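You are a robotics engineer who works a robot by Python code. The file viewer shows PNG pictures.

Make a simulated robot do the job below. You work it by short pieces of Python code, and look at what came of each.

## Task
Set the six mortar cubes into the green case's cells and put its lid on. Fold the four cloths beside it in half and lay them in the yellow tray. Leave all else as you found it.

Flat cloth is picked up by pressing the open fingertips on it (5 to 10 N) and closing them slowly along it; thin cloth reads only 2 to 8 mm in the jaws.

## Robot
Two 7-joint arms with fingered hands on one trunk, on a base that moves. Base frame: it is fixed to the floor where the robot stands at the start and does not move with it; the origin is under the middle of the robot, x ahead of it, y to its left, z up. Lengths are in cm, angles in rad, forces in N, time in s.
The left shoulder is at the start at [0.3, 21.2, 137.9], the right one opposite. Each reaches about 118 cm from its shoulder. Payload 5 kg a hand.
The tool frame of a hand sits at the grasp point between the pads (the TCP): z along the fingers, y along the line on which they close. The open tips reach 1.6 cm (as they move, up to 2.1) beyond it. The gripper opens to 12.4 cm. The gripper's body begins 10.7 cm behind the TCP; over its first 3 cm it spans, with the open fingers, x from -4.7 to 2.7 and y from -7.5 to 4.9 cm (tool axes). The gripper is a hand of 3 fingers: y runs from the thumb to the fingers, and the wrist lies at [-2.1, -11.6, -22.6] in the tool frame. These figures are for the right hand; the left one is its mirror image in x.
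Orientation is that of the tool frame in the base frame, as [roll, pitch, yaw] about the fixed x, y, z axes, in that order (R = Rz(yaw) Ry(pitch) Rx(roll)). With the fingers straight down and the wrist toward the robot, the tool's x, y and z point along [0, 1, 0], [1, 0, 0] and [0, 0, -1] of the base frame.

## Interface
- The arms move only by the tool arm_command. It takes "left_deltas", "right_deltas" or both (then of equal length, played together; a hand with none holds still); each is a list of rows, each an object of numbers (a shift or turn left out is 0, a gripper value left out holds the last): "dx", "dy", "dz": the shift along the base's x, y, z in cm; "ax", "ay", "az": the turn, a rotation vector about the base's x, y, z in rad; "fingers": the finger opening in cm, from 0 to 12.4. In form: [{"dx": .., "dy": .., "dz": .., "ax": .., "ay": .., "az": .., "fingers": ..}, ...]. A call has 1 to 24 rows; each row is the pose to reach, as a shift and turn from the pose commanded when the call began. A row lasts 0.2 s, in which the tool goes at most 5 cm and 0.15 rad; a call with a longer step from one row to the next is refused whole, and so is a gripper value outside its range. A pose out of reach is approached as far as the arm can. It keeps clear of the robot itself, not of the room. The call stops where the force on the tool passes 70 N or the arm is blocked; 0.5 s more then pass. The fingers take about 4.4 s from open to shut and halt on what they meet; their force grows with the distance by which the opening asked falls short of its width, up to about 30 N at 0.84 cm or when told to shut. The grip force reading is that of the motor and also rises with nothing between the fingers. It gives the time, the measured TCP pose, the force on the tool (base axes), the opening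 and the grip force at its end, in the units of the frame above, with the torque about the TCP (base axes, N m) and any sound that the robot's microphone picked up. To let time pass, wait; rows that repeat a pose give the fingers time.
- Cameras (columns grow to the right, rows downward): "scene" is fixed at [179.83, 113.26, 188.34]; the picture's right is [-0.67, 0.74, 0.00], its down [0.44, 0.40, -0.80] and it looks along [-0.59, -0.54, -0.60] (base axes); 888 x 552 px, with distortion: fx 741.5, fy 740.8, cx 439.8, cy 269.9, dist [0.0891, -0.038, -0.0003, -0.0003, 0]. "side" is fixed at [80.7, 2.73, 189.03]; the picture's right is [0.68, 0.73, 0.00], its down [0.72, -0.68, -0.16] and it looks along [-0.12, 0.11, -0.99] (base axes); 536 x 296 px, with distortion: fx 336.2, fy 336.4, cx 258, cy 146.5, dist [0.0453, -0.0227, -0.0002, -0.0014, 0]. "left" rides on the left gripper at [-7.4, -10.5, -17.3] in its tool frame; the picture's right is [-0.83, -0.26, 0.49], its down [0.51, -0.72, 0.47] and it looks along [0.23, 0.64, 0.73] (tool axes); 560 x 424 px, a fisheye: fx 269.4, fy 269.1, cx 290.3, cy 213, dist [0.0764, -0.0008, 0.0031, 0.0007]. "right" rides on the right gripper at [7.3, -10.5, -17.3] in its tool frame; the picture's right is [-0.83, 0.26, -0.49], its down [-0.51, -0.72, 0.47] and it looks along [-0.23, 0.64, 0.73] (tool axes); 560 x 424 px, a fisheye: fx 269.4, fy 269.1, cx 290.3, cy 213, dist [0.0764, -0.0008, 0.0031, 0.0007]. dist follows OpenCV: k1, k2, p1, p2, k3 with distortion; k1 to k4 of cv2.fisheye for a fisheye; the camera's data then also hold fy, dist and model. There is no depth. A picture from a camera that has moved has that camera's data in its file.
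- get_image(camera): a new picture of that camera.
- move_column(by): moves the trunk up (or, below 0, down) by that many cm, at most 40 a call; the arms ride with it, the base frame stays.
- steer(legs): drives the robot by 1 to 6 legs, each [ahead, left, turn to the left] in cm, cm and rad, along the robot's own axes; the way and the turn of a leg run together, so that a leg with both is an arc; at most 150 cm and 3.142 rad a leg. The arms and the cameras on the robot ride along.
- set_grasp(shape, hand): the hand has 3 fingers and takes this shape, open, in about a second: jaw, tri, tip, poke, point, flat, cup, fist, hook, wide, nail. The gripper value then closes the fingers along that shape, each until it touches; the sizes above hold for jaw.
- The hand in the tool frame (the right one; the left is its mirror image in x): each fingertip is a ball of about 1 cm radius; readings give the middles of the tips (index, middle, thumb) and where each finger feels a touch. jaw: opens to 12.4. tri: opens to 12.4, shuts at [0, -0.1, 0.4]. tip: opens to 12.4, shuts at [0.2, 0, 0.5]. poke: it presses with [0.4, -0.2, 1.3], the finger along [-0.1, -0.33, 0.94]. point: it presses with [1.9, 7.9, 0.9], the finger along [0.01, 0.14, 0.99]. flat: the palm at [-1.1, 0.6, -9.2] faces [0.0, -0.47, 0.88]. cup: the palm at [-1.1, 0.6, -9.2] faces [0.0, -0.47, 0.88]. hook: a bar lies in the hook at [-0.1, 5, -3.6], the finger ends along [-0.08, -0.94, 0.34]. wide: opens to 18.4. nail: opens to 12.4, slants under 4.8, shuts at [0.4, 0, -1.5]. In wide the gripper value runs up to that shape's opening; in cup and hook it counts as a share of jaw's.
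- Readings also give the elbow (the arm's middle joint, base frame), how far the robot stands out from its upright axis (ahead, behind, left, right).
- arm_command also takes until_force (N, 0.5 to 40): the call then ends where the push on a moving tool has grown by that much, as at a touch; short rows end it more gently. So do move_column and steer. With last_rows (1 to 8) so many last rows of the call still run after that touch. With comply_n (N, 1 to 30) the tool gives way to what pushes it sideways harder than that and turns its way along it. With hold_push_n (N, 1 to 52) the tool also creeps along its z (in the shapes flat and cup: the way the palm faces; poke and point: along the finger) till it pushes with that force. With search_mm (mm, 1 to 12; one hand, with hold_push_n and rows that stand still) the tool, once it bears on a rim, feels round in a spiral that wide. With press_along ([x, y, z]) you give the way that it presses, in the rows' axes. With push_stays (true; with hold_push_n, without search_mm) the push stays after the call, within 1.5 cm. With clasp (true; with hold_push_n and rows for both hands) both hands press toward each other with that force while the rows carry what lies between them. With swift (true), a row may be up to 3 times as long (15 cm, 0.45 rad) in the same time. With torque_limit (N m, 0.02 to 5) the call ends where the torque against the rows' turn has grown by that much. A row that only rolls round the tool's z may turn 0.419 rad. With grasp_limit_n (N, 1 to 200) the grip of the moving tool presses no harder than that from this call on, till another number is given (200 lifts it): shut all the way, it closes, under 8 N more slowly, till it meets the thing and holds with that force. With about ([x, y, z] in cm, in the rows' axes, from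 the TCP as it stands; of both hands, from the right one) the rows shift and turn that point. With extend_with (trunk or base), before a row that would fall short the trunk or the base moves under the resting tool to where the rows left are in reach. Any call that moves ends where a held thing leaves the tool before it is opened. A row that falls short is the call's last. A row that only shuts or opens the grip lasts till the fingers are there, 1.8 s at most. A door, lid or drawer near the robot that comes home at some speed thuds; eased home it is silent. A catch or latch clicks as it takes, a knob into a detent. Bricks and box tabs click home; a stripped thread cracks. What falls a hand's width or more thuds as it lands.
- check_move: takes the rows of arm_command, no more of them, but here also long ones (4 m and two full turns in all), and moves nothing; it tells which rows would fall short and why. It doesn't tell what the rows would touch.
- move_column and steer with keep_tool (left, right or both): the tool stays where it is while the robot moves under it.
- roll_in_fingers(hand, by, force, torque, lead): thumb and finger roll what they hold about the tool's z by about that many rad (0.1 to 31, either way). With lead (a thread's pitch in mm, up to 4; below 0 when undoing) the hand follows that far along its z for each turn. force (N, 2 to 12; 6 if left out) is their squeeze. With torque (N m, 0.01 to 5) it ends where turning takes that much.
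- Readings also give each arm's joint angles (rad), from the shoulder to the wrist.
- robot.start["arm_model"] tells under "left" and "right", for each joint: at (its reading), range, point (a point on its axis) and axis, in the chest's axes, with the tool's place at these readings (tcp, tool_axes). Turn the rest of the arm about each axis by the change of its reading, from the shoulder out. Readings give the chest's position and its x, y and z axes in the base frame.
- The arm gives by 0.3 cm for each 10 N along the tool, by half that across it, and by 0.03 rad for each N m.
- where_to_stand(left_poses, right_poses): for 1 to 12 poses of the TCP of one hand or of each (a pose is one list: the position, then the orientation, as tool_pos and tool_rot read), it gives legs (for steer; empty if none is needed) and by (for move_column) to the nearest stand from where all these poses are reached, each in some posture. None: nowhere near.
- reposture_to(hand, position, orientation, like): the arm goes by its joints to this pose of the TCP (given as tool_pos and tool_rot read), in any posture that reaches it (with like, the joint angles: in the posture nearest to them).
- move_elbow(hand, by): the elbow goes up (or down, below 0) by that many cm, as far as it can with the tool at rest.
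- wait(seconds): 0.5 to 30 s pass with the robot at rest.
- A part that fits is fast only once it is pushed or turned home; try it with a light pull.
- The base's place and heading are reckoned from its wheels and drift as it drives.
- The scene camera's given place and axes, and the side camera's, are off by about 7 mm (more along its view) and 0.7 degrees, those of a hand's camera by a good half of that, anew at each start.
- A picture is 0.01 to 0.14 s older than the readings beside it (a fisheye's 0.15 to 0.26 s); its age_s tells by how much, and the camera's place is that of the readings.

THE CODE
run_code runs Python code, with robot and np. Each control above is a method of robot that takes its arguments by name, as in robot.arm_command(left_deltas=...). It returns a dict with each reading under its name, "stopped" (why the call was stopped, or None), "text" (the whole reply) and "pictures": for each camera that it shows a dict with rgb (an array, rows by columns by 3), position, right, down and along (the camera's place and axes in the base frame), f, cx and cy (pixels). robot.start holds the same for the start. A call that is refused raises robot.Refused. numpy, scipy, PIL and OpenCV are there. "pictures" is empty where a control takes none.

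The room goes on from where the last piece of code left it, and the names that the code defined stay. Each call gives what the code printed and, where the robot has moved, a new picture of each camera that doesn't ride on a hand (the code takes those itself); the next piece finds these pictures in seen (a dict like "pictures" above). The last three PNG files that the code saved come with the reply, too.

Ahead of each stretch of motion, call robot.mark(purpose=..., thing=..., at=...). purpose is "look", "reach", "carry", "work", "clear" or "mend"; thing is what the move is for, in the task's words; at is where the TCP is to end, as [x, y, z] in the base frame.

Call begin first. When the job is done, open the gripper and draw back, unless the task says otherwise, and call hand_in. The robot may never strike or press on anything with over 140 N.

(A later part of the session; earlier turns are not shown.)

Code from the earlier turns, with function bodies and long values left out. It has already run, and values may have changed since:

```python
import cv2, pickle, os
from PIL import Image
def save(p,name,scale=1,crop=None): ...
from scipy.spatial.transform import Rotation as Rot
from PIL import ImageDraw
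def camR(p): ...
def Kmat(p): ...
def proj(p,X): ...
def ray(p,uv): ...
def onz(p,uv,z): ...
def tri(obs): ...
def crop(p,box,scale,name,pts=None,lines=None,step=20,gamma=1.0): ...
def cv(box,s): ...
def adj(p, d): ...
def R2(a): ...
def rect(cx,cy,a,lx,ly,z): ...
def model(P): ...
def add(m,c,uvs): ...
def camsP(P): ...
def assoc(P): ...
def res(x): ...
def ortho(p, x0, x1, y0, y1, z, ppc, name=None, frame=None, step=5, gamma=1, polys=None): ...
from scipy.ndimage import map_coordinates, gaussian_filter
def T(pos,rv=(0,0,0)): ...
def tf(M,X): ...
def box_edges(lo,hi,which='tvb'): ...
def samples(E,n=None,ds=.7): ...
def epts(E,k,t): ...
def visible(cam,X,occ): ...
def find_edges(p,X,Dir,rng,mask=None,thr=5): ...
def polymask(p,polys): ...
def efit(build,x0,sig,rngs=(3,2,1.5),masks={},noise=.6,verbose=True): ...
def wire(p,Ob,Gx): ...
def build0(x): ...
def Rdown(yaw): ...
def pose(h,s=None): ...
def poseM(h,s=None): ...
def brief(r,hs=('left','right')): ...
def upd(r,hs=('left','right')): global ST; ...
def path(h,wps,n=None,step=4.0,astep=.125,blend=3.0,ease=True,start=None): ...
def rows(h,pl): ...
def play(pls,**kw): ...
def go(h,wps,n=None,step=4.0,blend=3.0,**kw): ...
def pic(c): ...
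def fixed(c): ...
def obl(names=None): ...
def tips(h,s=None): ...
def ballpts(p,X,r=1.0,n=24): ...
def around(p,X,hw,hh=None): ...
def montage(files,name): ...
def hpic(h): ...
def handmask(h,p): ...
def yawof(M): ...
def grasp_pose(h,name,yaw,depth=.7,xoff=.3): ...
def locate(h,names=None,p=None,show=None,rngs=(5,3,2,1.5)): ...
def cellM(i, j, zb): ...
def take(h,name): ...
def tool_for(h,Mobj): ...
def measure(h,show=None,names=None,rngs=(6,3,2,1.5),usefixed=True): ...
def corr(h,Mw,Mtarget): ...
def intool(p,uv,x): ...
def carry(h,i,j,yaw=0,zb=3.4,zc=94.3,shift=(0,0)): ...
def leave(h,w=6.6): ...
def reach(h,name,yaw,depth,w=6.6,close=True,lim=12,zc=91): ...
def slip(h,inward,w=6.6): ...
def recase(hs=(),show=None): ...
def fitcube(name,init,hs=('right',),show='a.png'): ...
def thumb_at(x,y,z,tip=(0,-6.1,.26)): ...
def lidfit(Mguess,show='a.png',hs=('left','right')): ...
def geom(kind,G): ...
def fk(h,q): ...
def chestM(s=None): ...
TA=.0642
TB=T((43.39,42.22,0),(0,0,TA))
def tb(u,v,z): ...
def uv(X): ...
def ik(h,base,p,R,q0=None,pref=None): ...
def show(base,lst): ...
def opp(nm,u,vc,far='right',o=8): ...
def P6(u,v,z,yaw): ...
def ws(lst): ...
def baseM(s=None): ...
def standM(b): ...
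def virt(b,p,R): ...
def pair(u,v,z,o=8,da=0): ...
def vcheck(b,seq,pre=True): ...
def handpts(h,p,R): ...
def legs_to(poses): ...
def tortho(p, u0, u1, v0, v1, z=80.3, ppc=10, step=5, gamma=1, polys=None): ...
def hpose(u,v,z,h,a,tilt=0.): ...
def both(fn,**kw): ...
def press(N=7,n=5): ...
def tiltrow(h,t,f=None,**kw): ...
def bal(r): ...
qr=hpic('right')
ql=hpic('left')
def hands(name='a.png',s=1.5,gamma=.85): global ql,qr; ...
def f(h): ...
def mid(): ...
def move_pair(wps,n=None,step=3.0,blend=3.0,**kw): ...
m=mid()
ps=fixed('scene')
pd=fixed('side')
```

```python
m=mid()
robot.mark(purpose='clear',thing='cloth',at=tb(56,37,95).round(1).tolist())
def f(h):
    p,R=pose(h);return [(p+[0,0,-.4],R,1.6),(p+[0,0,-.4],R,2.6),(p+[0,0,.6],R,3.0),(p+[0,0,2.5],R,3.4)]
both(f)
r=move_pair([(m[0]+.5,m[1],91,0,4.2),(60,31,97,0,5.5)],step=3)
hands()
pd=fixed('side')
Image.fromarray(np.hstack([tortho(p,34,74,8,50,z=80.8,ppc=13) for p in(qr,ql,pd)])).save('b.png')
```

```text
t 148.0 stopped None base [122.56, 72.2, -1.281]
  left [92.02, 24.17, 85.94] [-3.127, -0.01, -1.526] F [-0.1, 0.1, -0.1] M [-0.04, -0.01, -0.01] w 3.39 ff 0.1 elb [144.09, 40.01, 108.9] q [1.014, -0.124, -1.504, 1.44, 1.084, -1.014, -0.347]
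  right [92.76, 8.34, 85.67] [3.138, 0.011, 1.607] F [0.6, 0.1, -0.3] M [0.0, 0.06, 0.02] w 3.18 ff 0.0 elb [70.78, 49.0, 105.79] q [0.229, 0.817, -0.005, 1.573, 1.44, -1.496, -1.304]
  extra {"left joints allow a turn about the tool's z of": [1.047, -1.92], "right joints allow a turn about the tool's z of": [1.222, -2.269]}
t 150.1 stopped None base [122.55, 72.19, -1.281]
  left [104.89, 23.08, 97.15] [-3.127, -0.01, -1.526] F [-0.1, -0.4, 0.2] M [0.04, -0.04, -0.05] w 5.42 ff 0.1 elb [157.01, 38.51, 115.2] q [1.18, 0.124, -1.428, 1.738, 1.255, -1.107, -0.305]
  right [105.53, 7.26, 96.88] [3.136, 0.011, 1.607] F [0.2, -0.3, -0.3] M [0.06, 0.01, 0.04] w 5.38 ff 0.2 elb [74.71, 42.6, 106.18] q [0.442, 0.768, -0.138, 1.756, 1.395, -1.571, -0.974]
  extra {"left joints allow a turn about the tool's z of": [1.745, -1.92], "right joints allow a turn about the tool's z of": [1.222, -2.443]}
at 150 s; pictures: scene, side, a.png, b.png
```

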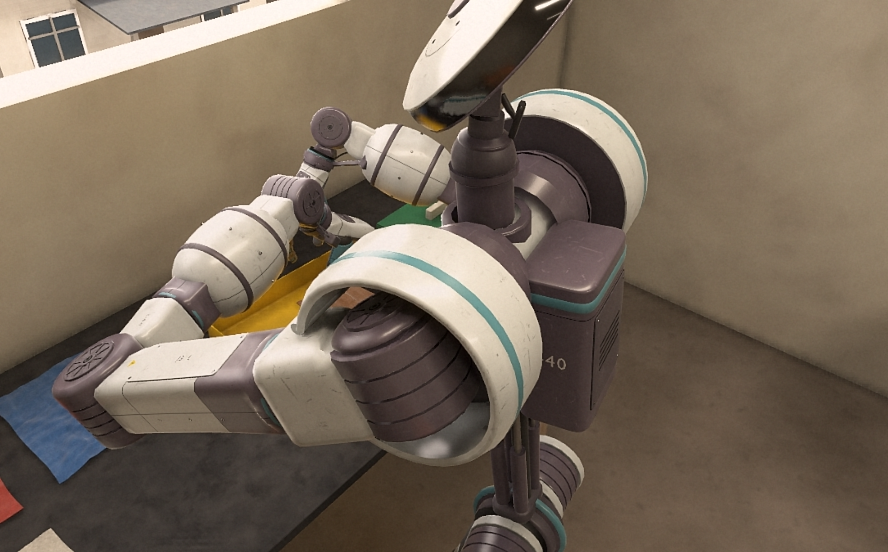

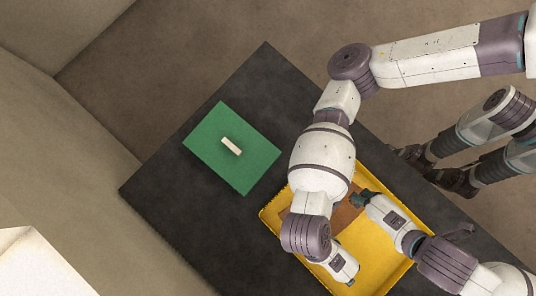

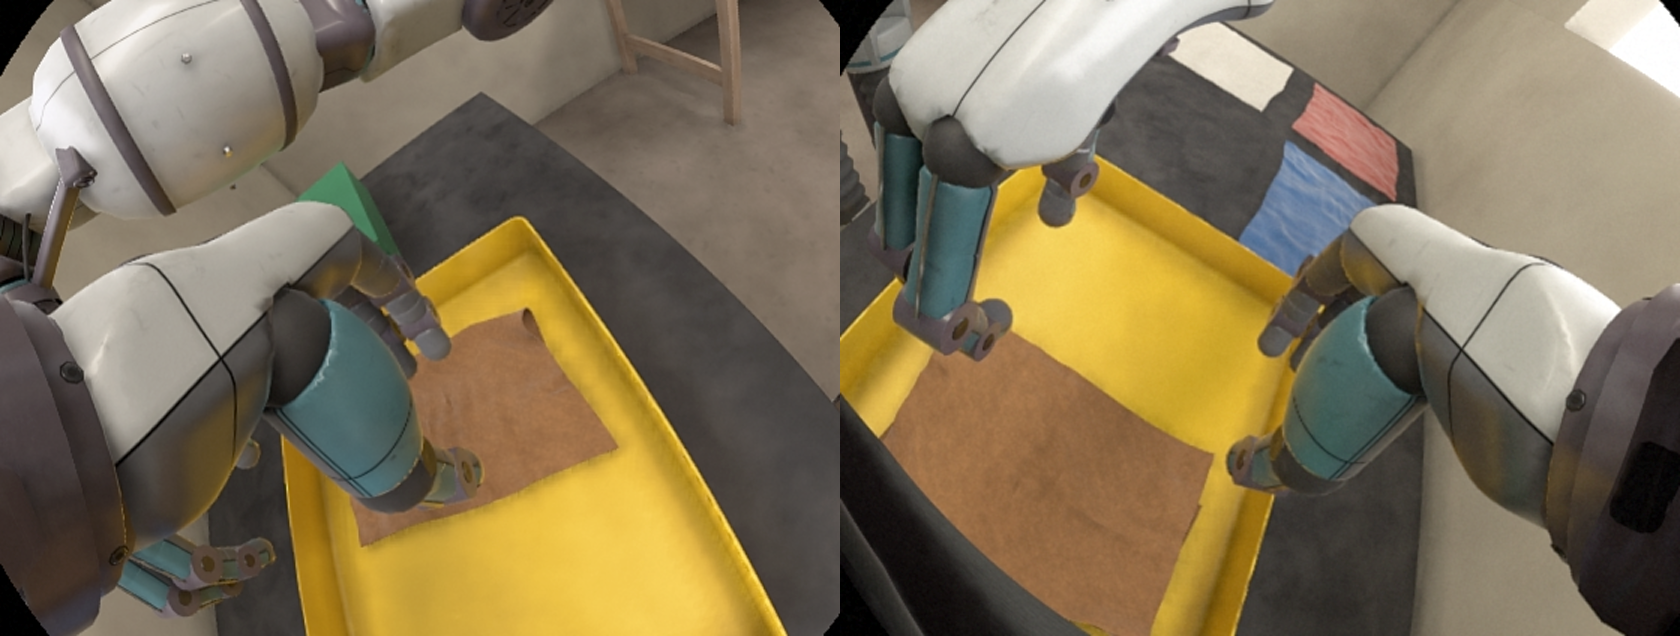

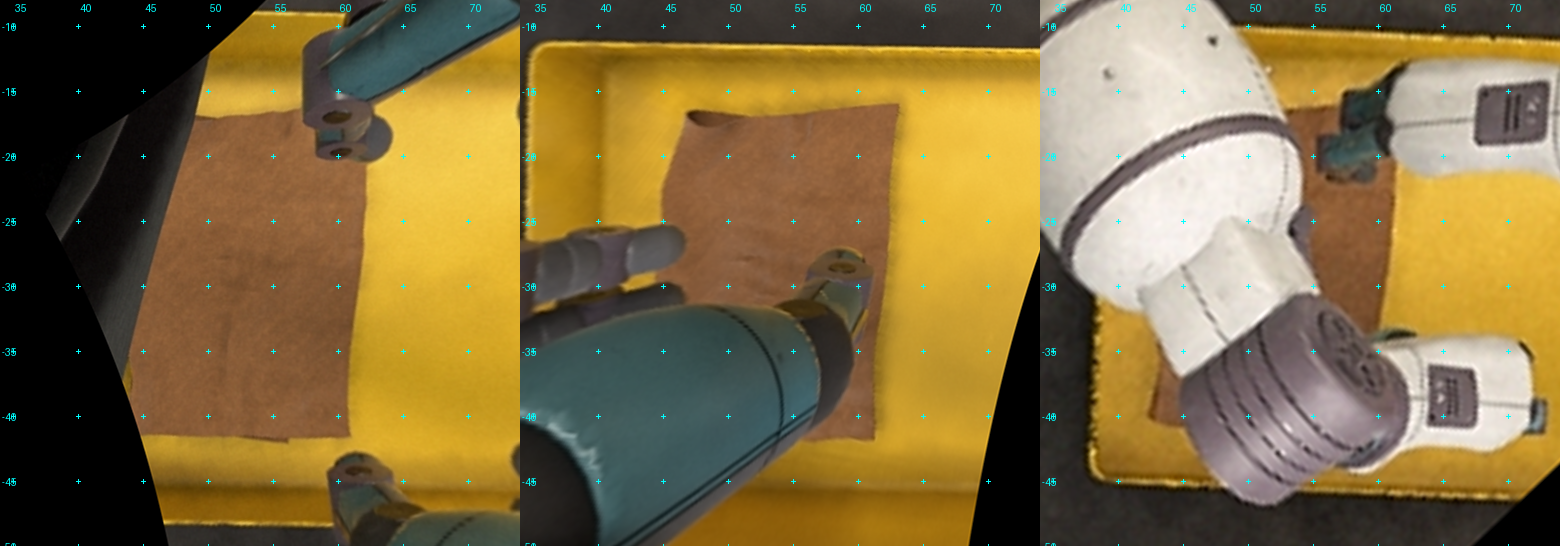

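```python
def stack(h,n=8):
    ps_=[hpic(h) if h in('left','right') else fixed(h) for i in range(n)];q=dict(ps_[0]);q['rgb']=np.mean([p['rgb'].astype(float) for p in ps_],0);return q
def enh(p,u0,u1,v0,v1,z,ppc,k=5):
    q=dict(p);q['rgb']=p['rgb'].astype(np.float32)
    im=ortho(q,u0,u1,-v1,-v0,z,ppc,frame=np.array([43.39,42.22,TA]),step=0) if False else None
    xs=np.arange(u0,u1,1/ppc);ys=np.arange(v0,v1,1/ppc);X,Y=np.meshgrid(xs,ys);W=tf(TB,np.c_[X.ravel(),-Y.ravel(),np.full(X.size,z)])
    a=proj(p,W).astype(np.float32);im=cv2.remap(q['rgb'],a[:,0].reshape(X.shape),a[:,1].reshape(X.shape),cv2.INTER_CUBIC)
    g=im.mean(2);out=np.clip(128+k*(gaussian_filter(g,1.2)-gaussian_filter(g,ppc*1.5)),0,255).astype(np.uint8)
    I=Image.fromarray(np.dstack([out]*3));D=ImageDraw.Draw(I)
    for x in np.arange(np.ceil(u0/5)*5,u1,5): D.text(((x-u0)*ppc,2),f'{x:g}',fill=(255,0,0));D.line([(x-u0)*ppc,0,(x-u0)*ppc,14],fill=(255,0,0))
    for y in np.arange(np.ceil(v0/5)*5,v1,5): D.text((2,(y-v0)*ppc),f'{y:g}',fill=(255,0,0));D.line([0,(y-v0)*ppc,14,(y-v0)*ppc],fill=(255,0,0))
    return np.array(I)
sr=stack('right');sl=stack('left')
Image.fromarray(np.hstack([enh(p,41,67,13,45,80.8,26,k=9) for p in(sr,sl)])).save('a.png')
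crop(ql,(260,190,430,370),4,'t1.png',gamma=.7);crop(qr,(120,260,290,424),4,'t2.png',gamma=.7);montage(['t1.png','t2.png'],'b.png')
```

```text
at 150 s; pictures: a.png, b.png
```

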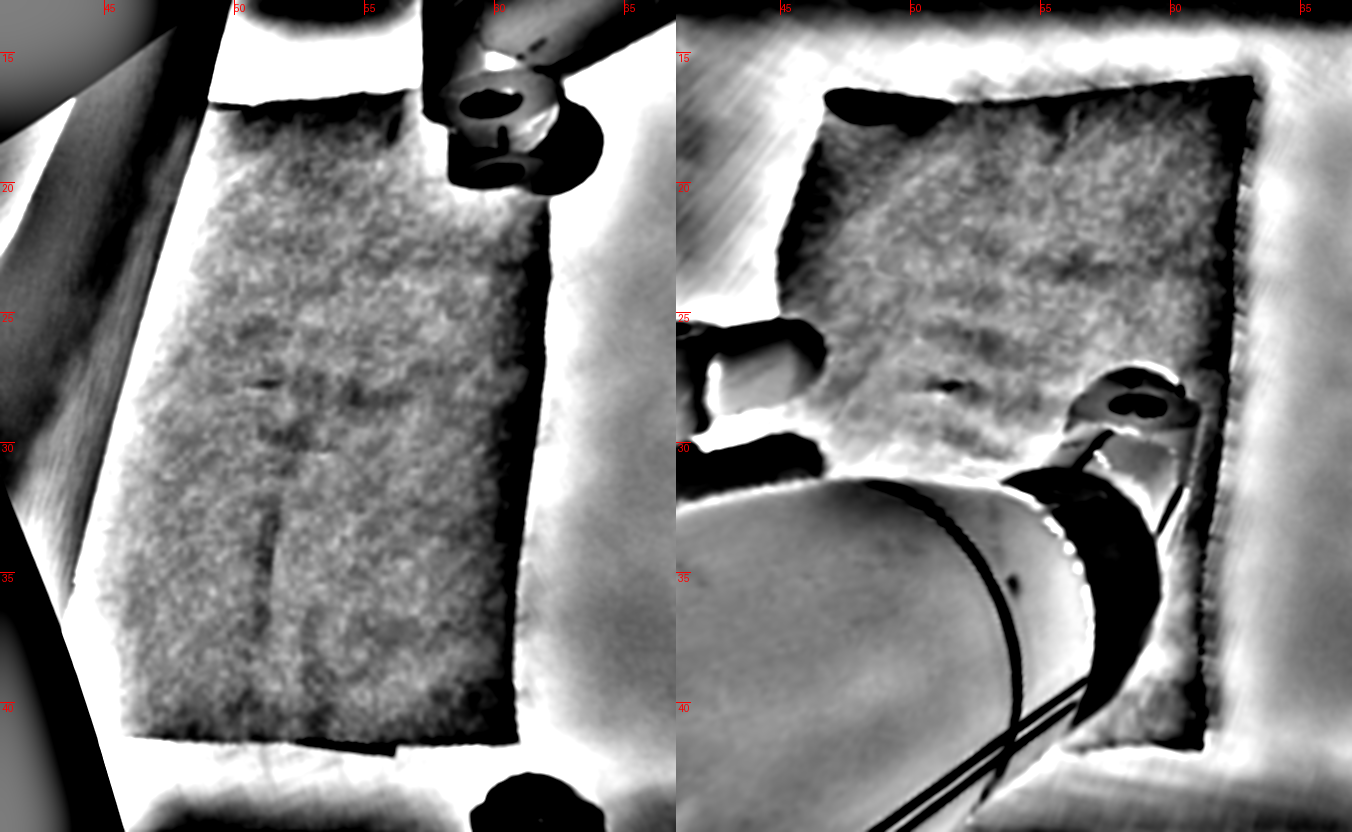

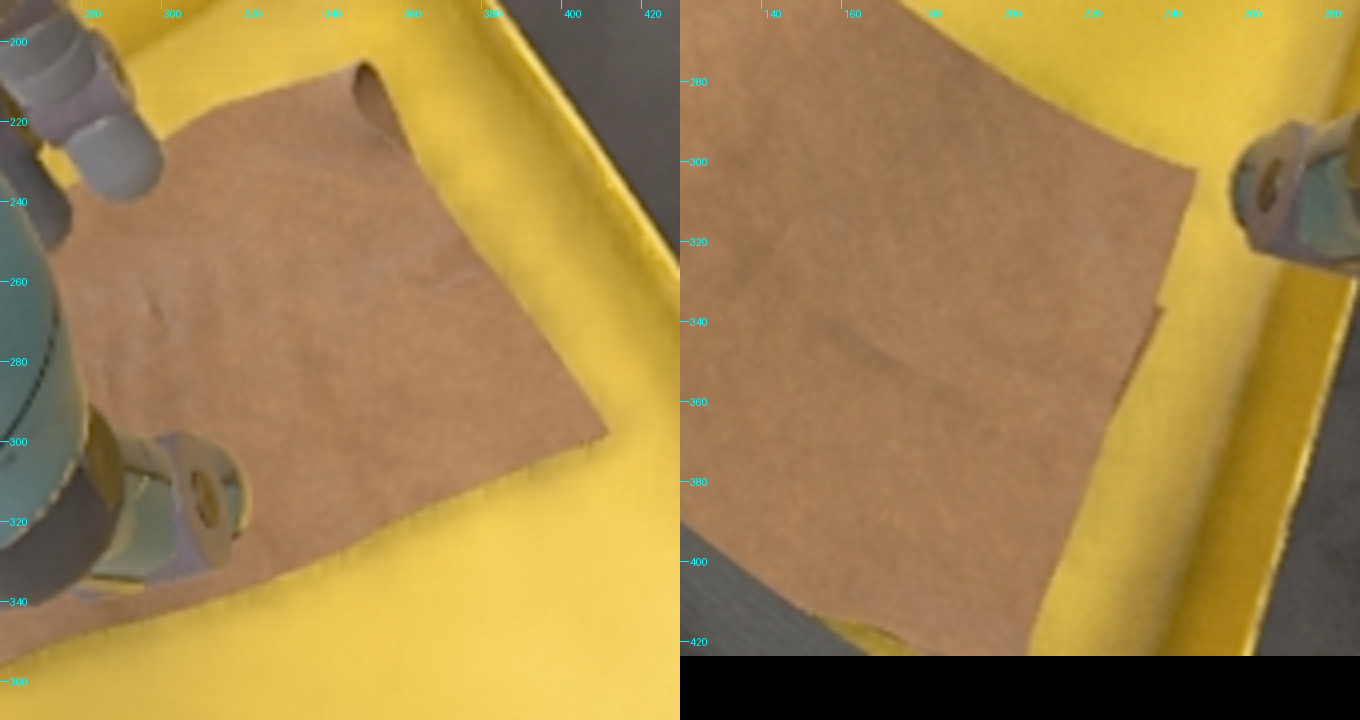

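```python
robot.mark(purpose='mend',thing='cloth',at=tb(48,37,82).round(1).tolist())
ST0={'left':(51.3,22.0),'right':(52.2,36.5)}
def f(h):
    p,R=hpose(*ST0[h],82.9,h,-.02,.005 if h=='right' else .012);return path(h,[(p+[0,0,5],R,1.6),(p,R,1.5)],n=9)
both(f)
r=press(2.5,5);bal(r)
hands()
```

```text
t 152.4 stopped None base [122.55, 72.19, -1.281]
  left [95.96, 23.51, 82.88] [-3.131, 0.002, -1.527] F [0.0, 0.2, 0.2] M [-0.05, 0.0, 0.02] w 1.54 ff 0.0 elb [147.51, 40.29, 108.9] q [1.028, -0.054, -1.546, 1.442, 1.147, -0.948, -0.401]
  right [97.9, 9.09, 82.86] [-3.136, -0.004, 1.609] F [0.3, -0.3, -0.4] M [0.05, 0.02, 0.04] w 1.62 ff 0.2 elb [72.89, 48.61, 104.09] q [0.253, 0.766, -0.091, 1.59, 1.379, -1.45, -1.248]
  extra {"left joints allow a turn about the tool's z of": [1.222, -1.745], "right joints allow a turn about the tool's z of": [1.047, -2.269]}
t 153.8 stopped None base [122.55, 72.19, -1.281]
  left [95.99, 23.52, 82.41] [-3.131, 0.002, -1.527] F [-0.1, 0.2, 0.1] M [-0.03, -0.01, 0.01] w 1.58 ff 0.2 elb [147.51, 40.4, 108.68] q [1.023, -0.054, -1.548, 1.435, 1.145, -0.942, -0.407]
  right [97.88, 9.11, 82.24] [-3.135, -0.004, 1.609] F [0.4, 0.0, -0.4] M [0.01, 0.02, 0.02] w 1.63 ff 0.1 elb [73.02, 48.6, 103.9] q [0.251, 0.763, -0.094, 1.583, 1.377, -1.445, -1.255]
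  extra {'left_mean force': [-0.11, 0.15, 0.26], 'right_mean force': [0.47, -0.17, -0.47], "left joints allow a turn about the tool's z of": [1.222, -1.745], "right joints allow a turn about the tool's z of": [1.047, -2.269]}
left tips [[-0.88, 1.71, 0.51], [1.62, 1.74, 0.59], [-0.01, -1.98, 0.46]] F [-0.2   0.09 -0.1 ] M [ 0.01  0.03 -0.01] centre of push y -1.7
right tips [[0.85, 1.7, 0.43], [-1.49, 1.76, 0.5], [-0.02, -1.82, 0.26]] F [-0.02  0.4   0.4 ] M [ 0.02  0.01 -0.02] centre of push y -3.9
at 154 s; pictures: scene, side, a.png
```

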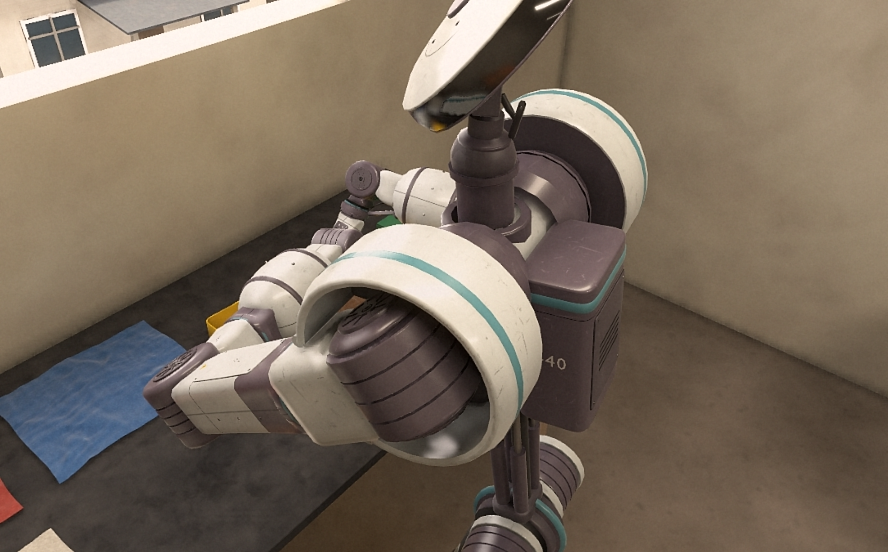

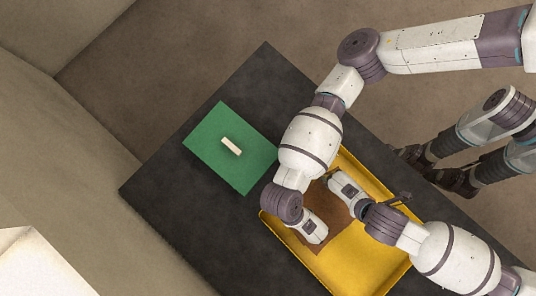

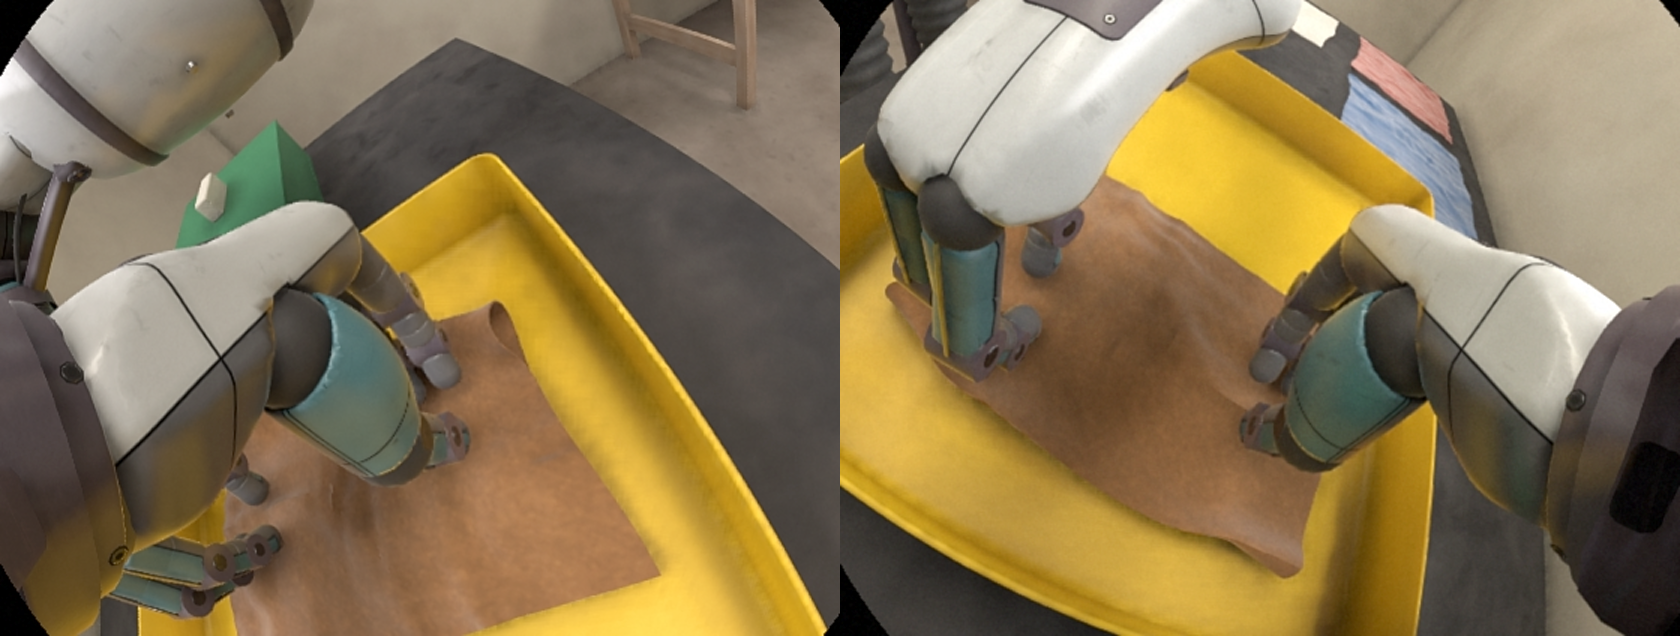

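```python
EU=np.array([np.cos(TA),np.sin(TA),0]);EV=np.array([np.sin(TA),-np.cos(TA),0])
def urow(du,dv=0,dz=0,**kw): d=du*EU+dv*EV;return dict(dx=float(d[0]),dy=float(d[1]),dz=dz,**kw)
Image.fromarray(np.hstack([tortho(p,38,68,12,47,z=80.7,ppc=15) for p in(qr,ql,fixed('side'))])).save('b.png')
sq=[0]*5+[.15,.35,.55,.75,.9,1]
r=robot.arm_command(left_deltas=[urow(-1.6*t) for t in sq],right_deltas=[urow(-2.2*t) for t in sq],hold_push_n=3);upd(r);bal(r)
hands()
Image.fromarray(np.hstack([tortho(p,38,68,12,47,z=80.7,ppc=15) for p in(qr,ql,fixed('side'))])).save('c.png')
```

```text
t 156.3 stopped None base [122.55, 72.19, -1.281]
  left [94.44, 23.42, 82.23] [-3.133, 0.002, -1.527] F [0.9, -0.5, 3.8] M [0.01, 0.07, 0.01] w 1.46 ff 0.1 elb [145.88, 40.29, 108.62] q [1.016, -0.087, -1.55, 1.398, 1.141, -0.939, -0.41]
  right [95.73, 8.94, 81.83] [-3.136, -0.002, 1.609] F [1.5, 0.4, 3.4] M [0.05, 0.04, 0.03] w 1.38 ff 0.1 elb [72.28, 48.9, 104.39] q [0.239, 0.778, -0.077, 1.552, 1.398, -1.445, -1.299]
  extra {"left joints allow a turn about the tool's z of": [1.047, -1.745], "right joints allow a turn about the tool's z of": [1.222, -2.269]}
left tips [[-0.88, 1.71, 0.51], [1.62, 1.74, 0.59], [-0.03, -1.76, 0.45]] F [ 0.53 -0.91 -3.79] M [-0.07 -0.01 -0.01] centre of push y 1.8
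right tips [[0.89, 1.66, 0.53], [-1.49, 1.76, 0.5], [-0.04, -1.82, 0.35]] F [ 0.35  1.5  -3.41] M [ 0.04  0.05 -0.03] centre of push y -1.1
at 156 s; pictures: scene, side, b.png, a.png, c.png
```

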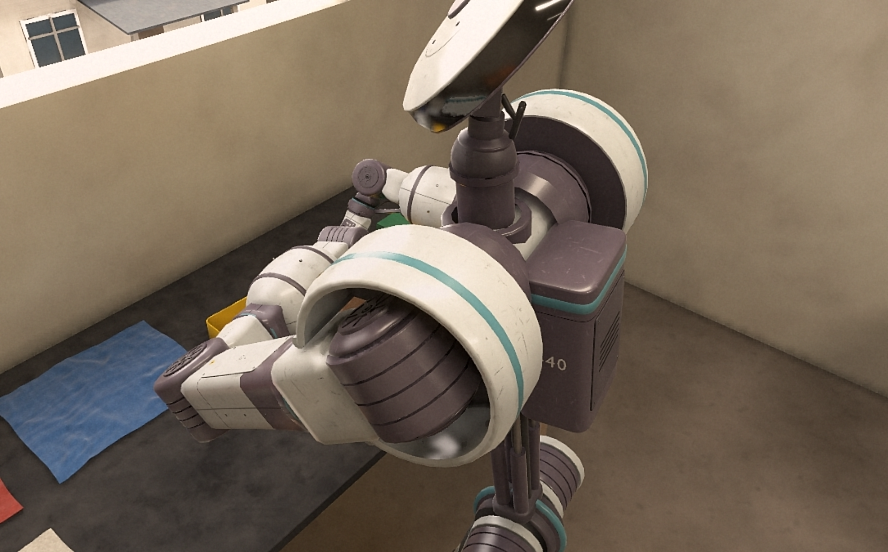

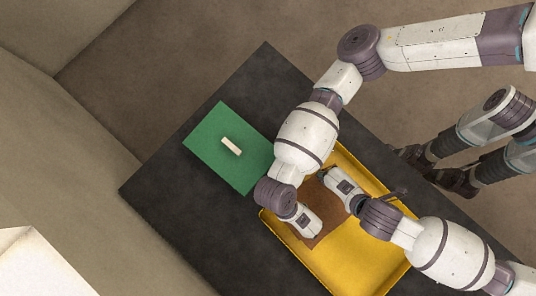

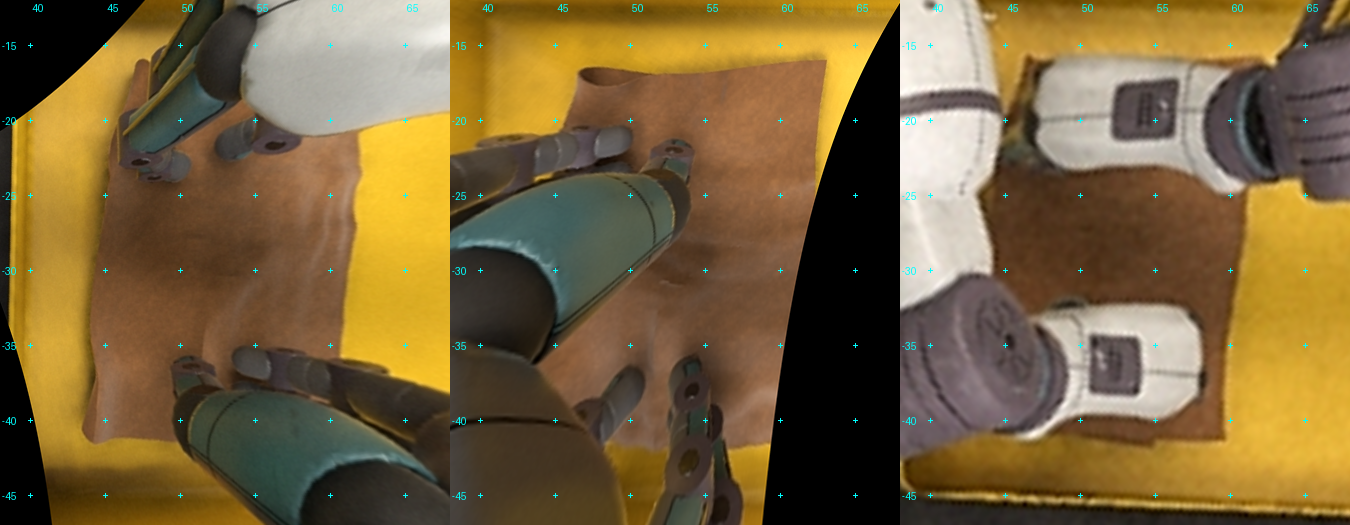

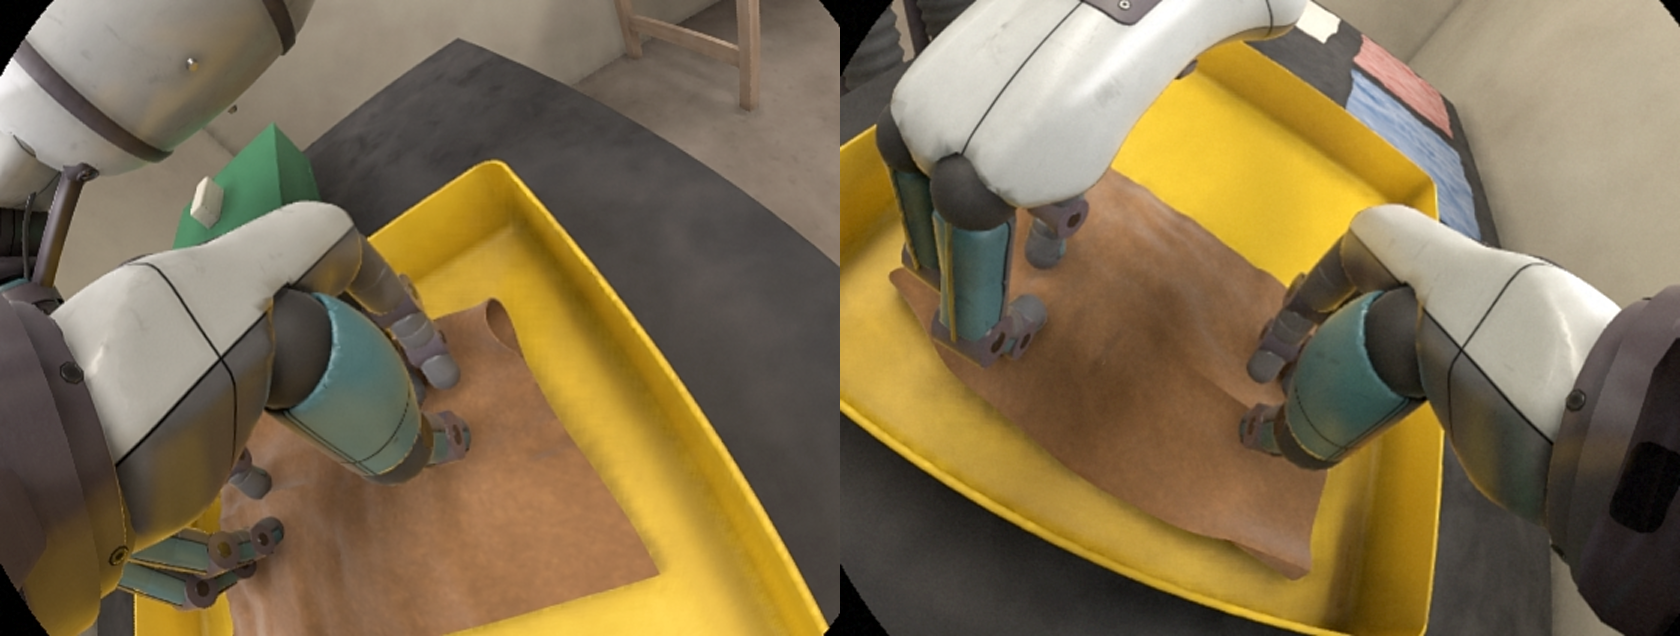

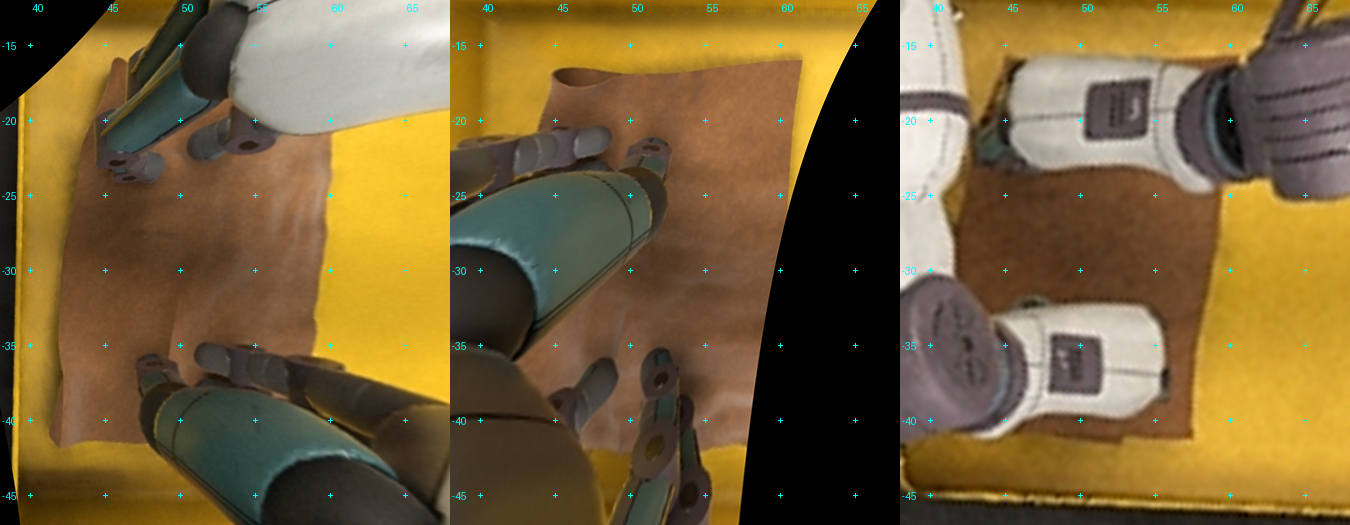

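```python
sq=[.08,.2,.35,.5,.65,.8,.92,1]
r=robot.arm_command(left_deltas=[urow(4.6*t) for t in sq],right_deltas=[urow(6.3*t) for t in sq],hold_push_n=3);upd(r)
PIN={'left':(62.6,22.5),'right':(62.3,37.3)};WO={'left':2.3,'right':2.9}
def f(h):
    p0,R0=pose(h);p,R=hpose(*PIN[h],83.6,h,-.02,.005 if h=='right' else .012);return path(h,[(p0+[0,0,2],R0,1.6),(p+[0,0,.6],R,WO[h]),(p,R,WO[h])],n=7,blend=1)
both(f)
hands()
Image.fromarray(np.hstack([tortho(p,42,72,12,47,z=80.7,ppc=17,polys=[uv(tips(h))[:,:2]*[1,-1] for h in('left','right')] if i<2 else None) for i,p in enumerate((qr,ql,fixed('side')))])).save('c.png')
```

```text
t 158.4 stopped None base [122.55, 72.19, -1.281]
  left [98.9, 23.75, 82.22] [-3.135, 0.002, -1.525] F [-1.0, -0.5, 4.9] M [-0.01, 0.11, 0.01] w 1.52 ff 0.1 elb [150.2, 41.21, 108.4] q [1.016, 0.005, -1.538, 1.484, 1.152, -0.944, -0.424]
  right [101.96, 9.37, 81.78] [-3.134, 0.0, 1.609] F [-1.4, 0.4, 6.9] M [0.03, -0.01, 0.04] w 1.3 ff 0.1 elb [74.7, 48.0, 102.91] q [0.278, 0.726, -0.143, 1.606, 1.333, -1.424, -1.203]
  extra {"left joints allow a turn about the tool's z of": [1.396, -1.92], "right joints allow a turn about the tool's z of": [1.047, -2.269]}
t 160.9 stopped None base [122.55, 72.19, -1.281]
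  left [107.38, 23.77, 83.41] [-3.125, 0.003, -1.525] F [0.1, 0.1, 0.0] M [-0.04, 0.01, 0.0] w 2.26 ff 0.1 elb [157.71, 42.91, 109.1] q [1.033, 0.164, -1.503, 1.616, 1.197, -0.976, -0.468]
  right [107.91, 9.0, 83.26] [-3.136, 0.0, 1.618] F [0.3, -0.2, -0.4] M [0.05, 0.01, 0.04] w 2.78 ff 0.0 elb [77.31, 46.01, 101.99] q [0.344, 0.677, -0.211, 1.644, 1.281, -1.429, -1.112]
  extra {"left joints allow a turn about the tool's z of": [1.745, -2.094], "right joints allow a turn about the tool's z of": [1.222, -2.443]}
at 161 s; pictures: scene, side, a.png, c.png
```

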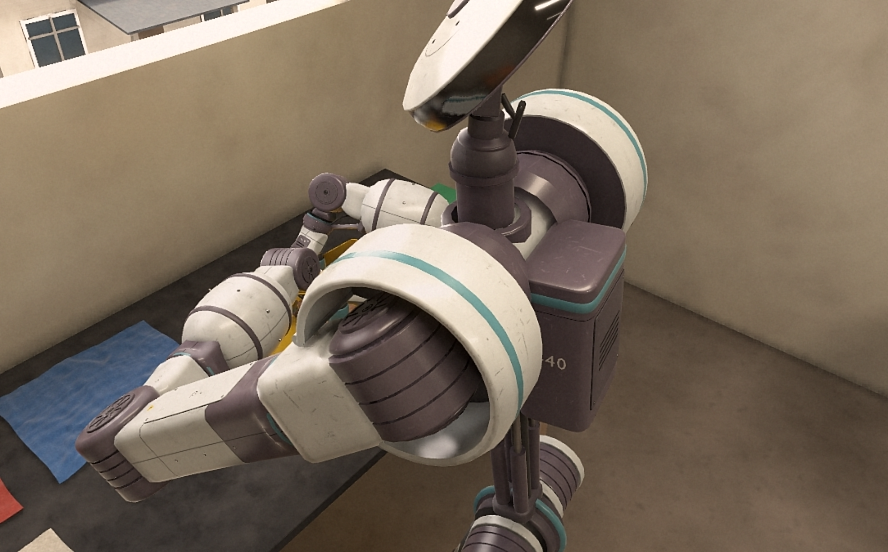

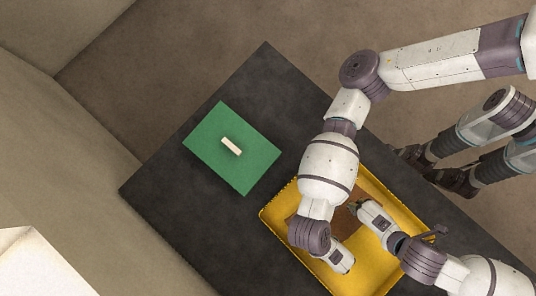

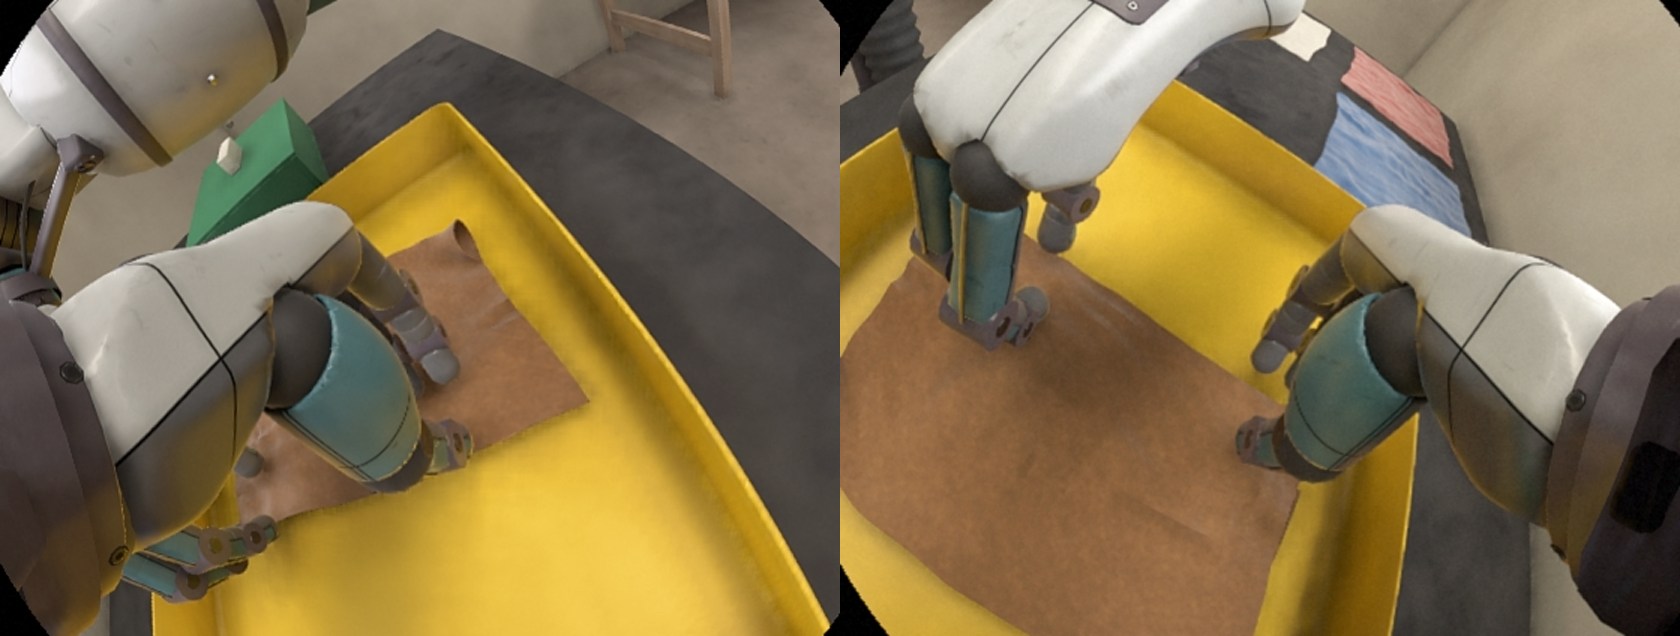

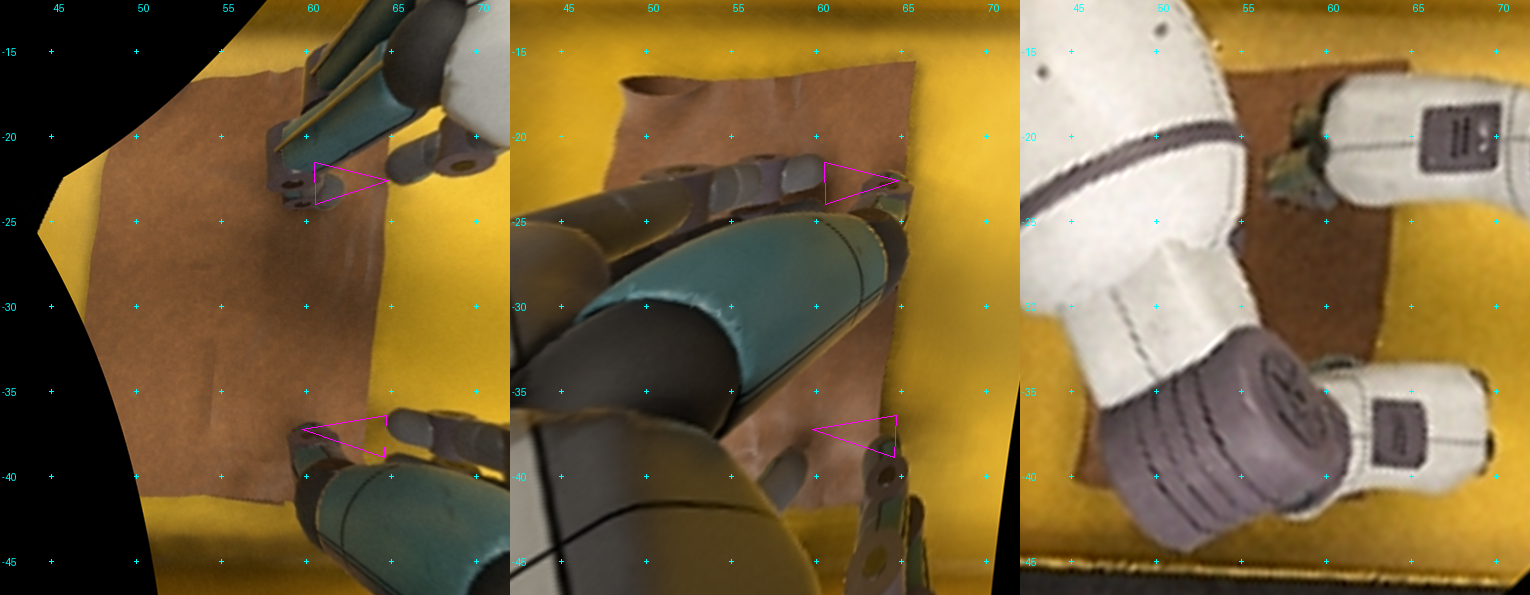

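```python
PIN={'left':(62.15,22.5),'right':(60.4,37.3)}
def f(h):
    p0,R0=pose(h);p,R=hpose(*PIN[h],82.3 if h=='left' else 81.95,h,-.04,.002 if h=='right' else .008);return [(p+[0,0,.9],R,None),(p+[0,0,.2],R,None),(p,R,None)]
both(f)
r=press(6,4);bal(r)
rw=[{'fingers':0}]*2
r=robot.arm_command(left_deltas=rw,right_deltas=rw,hold_push_n=6);upd(r);bal(r)
hands()
```

```text
t 162.0 stopped None base [122.56, 72.19, -1.281]
  left [106.83, 23.74, 82.36] [-3.133, -0.002, -1.552] F [-0.1, -0.6, 0.0] M [0.09, 0.01, -0.07] w 2.26 ff 0.1 elb [157.08, 42.79, 108.98] q [1.031, 0.152, -1.522, 1.588, 1.218, -0.953, -0.511]
  right [106.06, 8.86, 81.98] [3.14, -0.005, 1.6] F [0.6, -0.2, -0.4] M [0.05, 0.07, 0.05] w 2.8 ff 0.0 elb [76.69, 46.7, 102.11] q [0.323, 0.688, -0.192, 1.613, 1.3, -1.414, -1.143]
  extra {"left joints allow a turn about the tool's z of": [1.92, -2.094], "right joints allow a turn about the tool's z of": [1.396, -2.443]}
t 163.3 stopped None base [122.55, 72.19, -1.281]
  left [106.78, 23.83, 82.2] [-3.14, 0.0, -1.551] F [-0.7, 0.3, 6.7] M [0.02, 0.12, -0.03] w 2.37 ff 0.1 elb [157.09, 42.91, 108.9] q [1.028, 0.154, -1.52, 1.585, 1.222, -0.948, -0.518]
  right [106.04, 8.87, 81.77] [-3.138, -0.003, 1.6] F [0.0, -1.0, 6.8] M [0.02, 0.18, 0.04] w 2.94 ff 0.1 elb [76.7, 46.69, 101.99] q [0.323, 0.686, -0.195, 1.609, 1.295, -1.41, -1.145]
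  extra {'left_mean force': [-0.68, 0.25, 5.18], 'right_mean force': [0.15, -0.53, 5.06], "left joints allow a turn about the tool's z of": [1.92, -2.094], "right joints allow a turn about the tool's z of": [1.396, -2.443]}
left tips [[-0.76, 2.15, 0.48], [1.55, 2.07, 0.53], [0.05, -2.17, 0.3]] F [-0.31  0.68 -6.7 ] M [-0.12 -0.02  0.03] centre of push y 1.8
right tips [[0.87, 2.44, 0.46], [-1.6, 2.39, 0.57], [-0.13, -2.51, 0.3]] F [-0.98 -0.05 -6.8 ] M [ 0.18  0.03 -0.04] centre of push y -2.6
t 165.5 stopped None base [122.55, 72.19, -1.281]
  left [106.82, 23.76, 82.21] [-3.135, -0.001, -1.551] F [0.1, 0.1, 5.9] M [0.04, 0.01, -0.02] w 0.0 ff 20.0 elb [157.1, 42.8, 108.9] q [1.03, 0.152, -1.52, 1.585, 1.22, -0.949, -0.515]
  right [106.06, 8.87, 81.81] [-3.141, -0.003, 1.6] F [0.0, 0.3, 5.3] M [0.02, 0.13, 0.04] w 0.0 ff 20.0 elb [76.7, 46.69, 101.99] q [0.323, 0.686, -0.194, 1.609, 1.297, -1.41, -1.147]
  extra {'left_mean force': [0.0, 0.56, 5.21], 'right_mean force': [0.29, 0.5, 5.01], "left joints allow a turn about the tool's z of": [1.92, -2.094], "right joints allow a turn about the tool's z of": [1.396, -2.443]}
left tips [[-0.36, 0.4, 0.47], [1.62, -0.07, 0.48], [0.32, -0.7, 0.27]] F [-0.09 -0.14 -5.9 ] M [-0.01 -0.04  0.02] centre of push y 0.2
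right tips [[0.79, 0.23, 0.51], [-1.47, 0.41, 0.43], [-0.09, -0.79, 0.41]] F [ 0.32  0.01 -5.3 ] M [ 0.13  0.02 -0.04] centre of push y -2.4
at 166 s; pictures: scene, side, a.png
```

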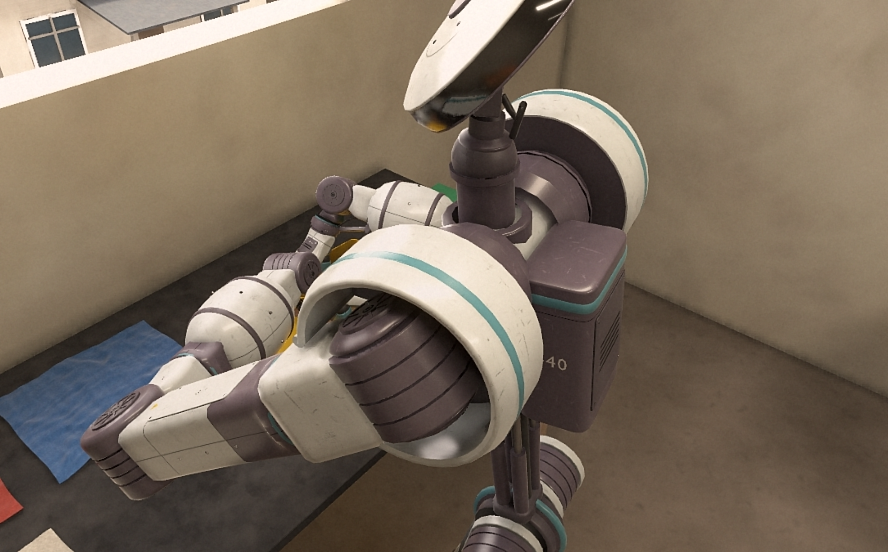

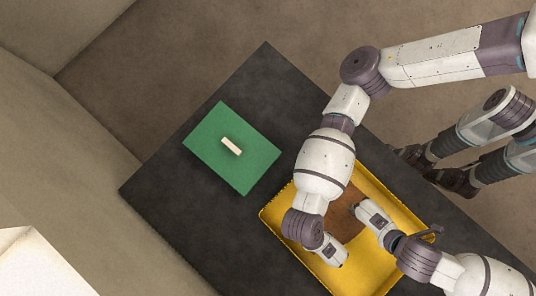

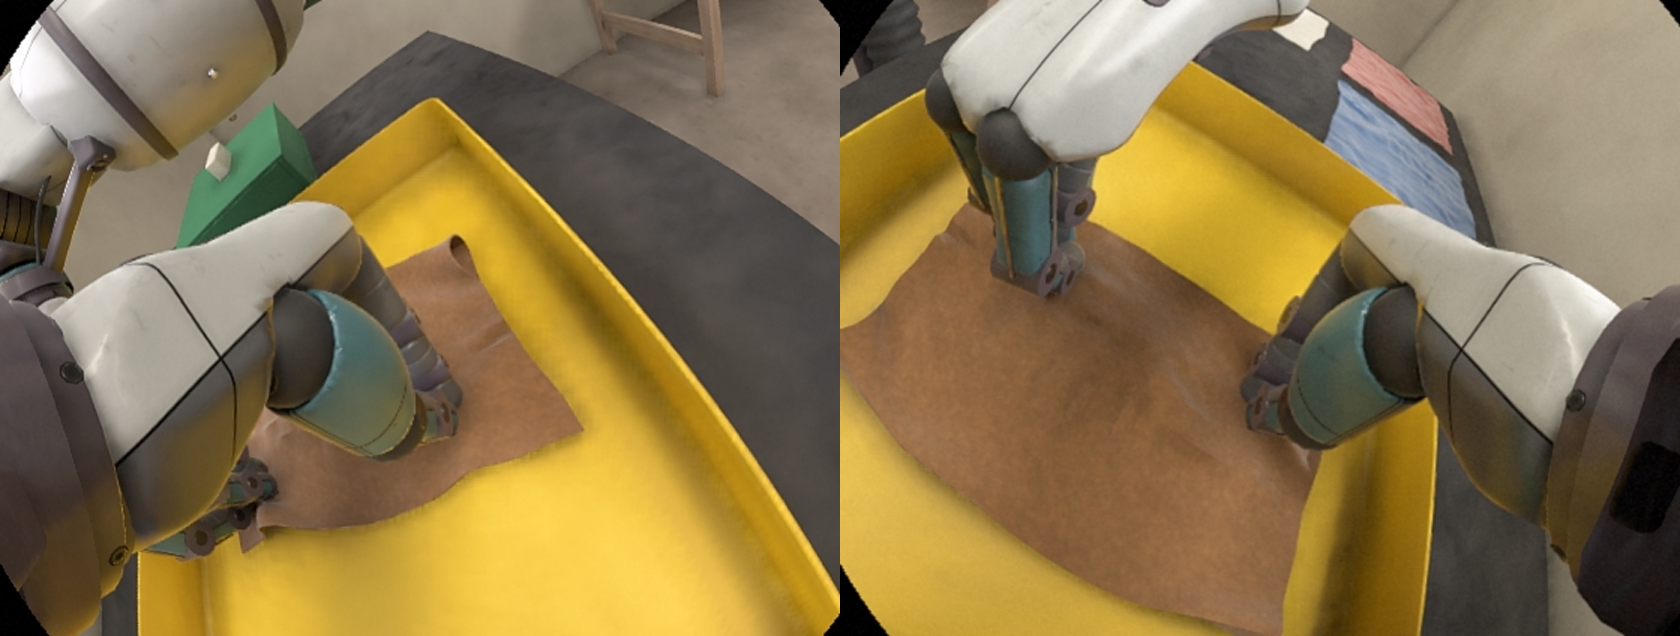

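```python
def f(h):
    p,R=pose(h);return [(p+[0,0,z]-EU*.25*max(0,z-1),R,None) for z in(.5,1.3,2.5,3.6,4.3)]
r=both(f);hands()
```

```text
t 167.0 stopped None base [122.55, 72.19, -1.281]
  left [106.1, 23.74, 86.2] [-3.133, -0.001, -1.551] F [-0.1, -0.2, 0.0] M [0.03, -0.01, -0.04] w 0.0 ff 3.3 elb [157.08, 41.7, 110.31] q [1.065, 0.147, -1.497, 1.637, 1.22, -0.998, -0.457]
  right [105.28, 8.89, 85.76] [3.14, -0.005, 1.6] F [0.6, -0.3, -0.7] M [0.09, 0.02, 0.06] w 0.0 ff 19.8 elb [75.41, 46.3, 103.32] q [0.33, 0.723, -0.169, 1.669, 1.332, -1.45, -1.098]
  extra {"left joints allow a turn about the tool's z of": [1.92, -2.269], "right joints allow a turn about the tool's z of": [1.396, -2.443]}
at 167 s; pictures: scene, side, a.png
```

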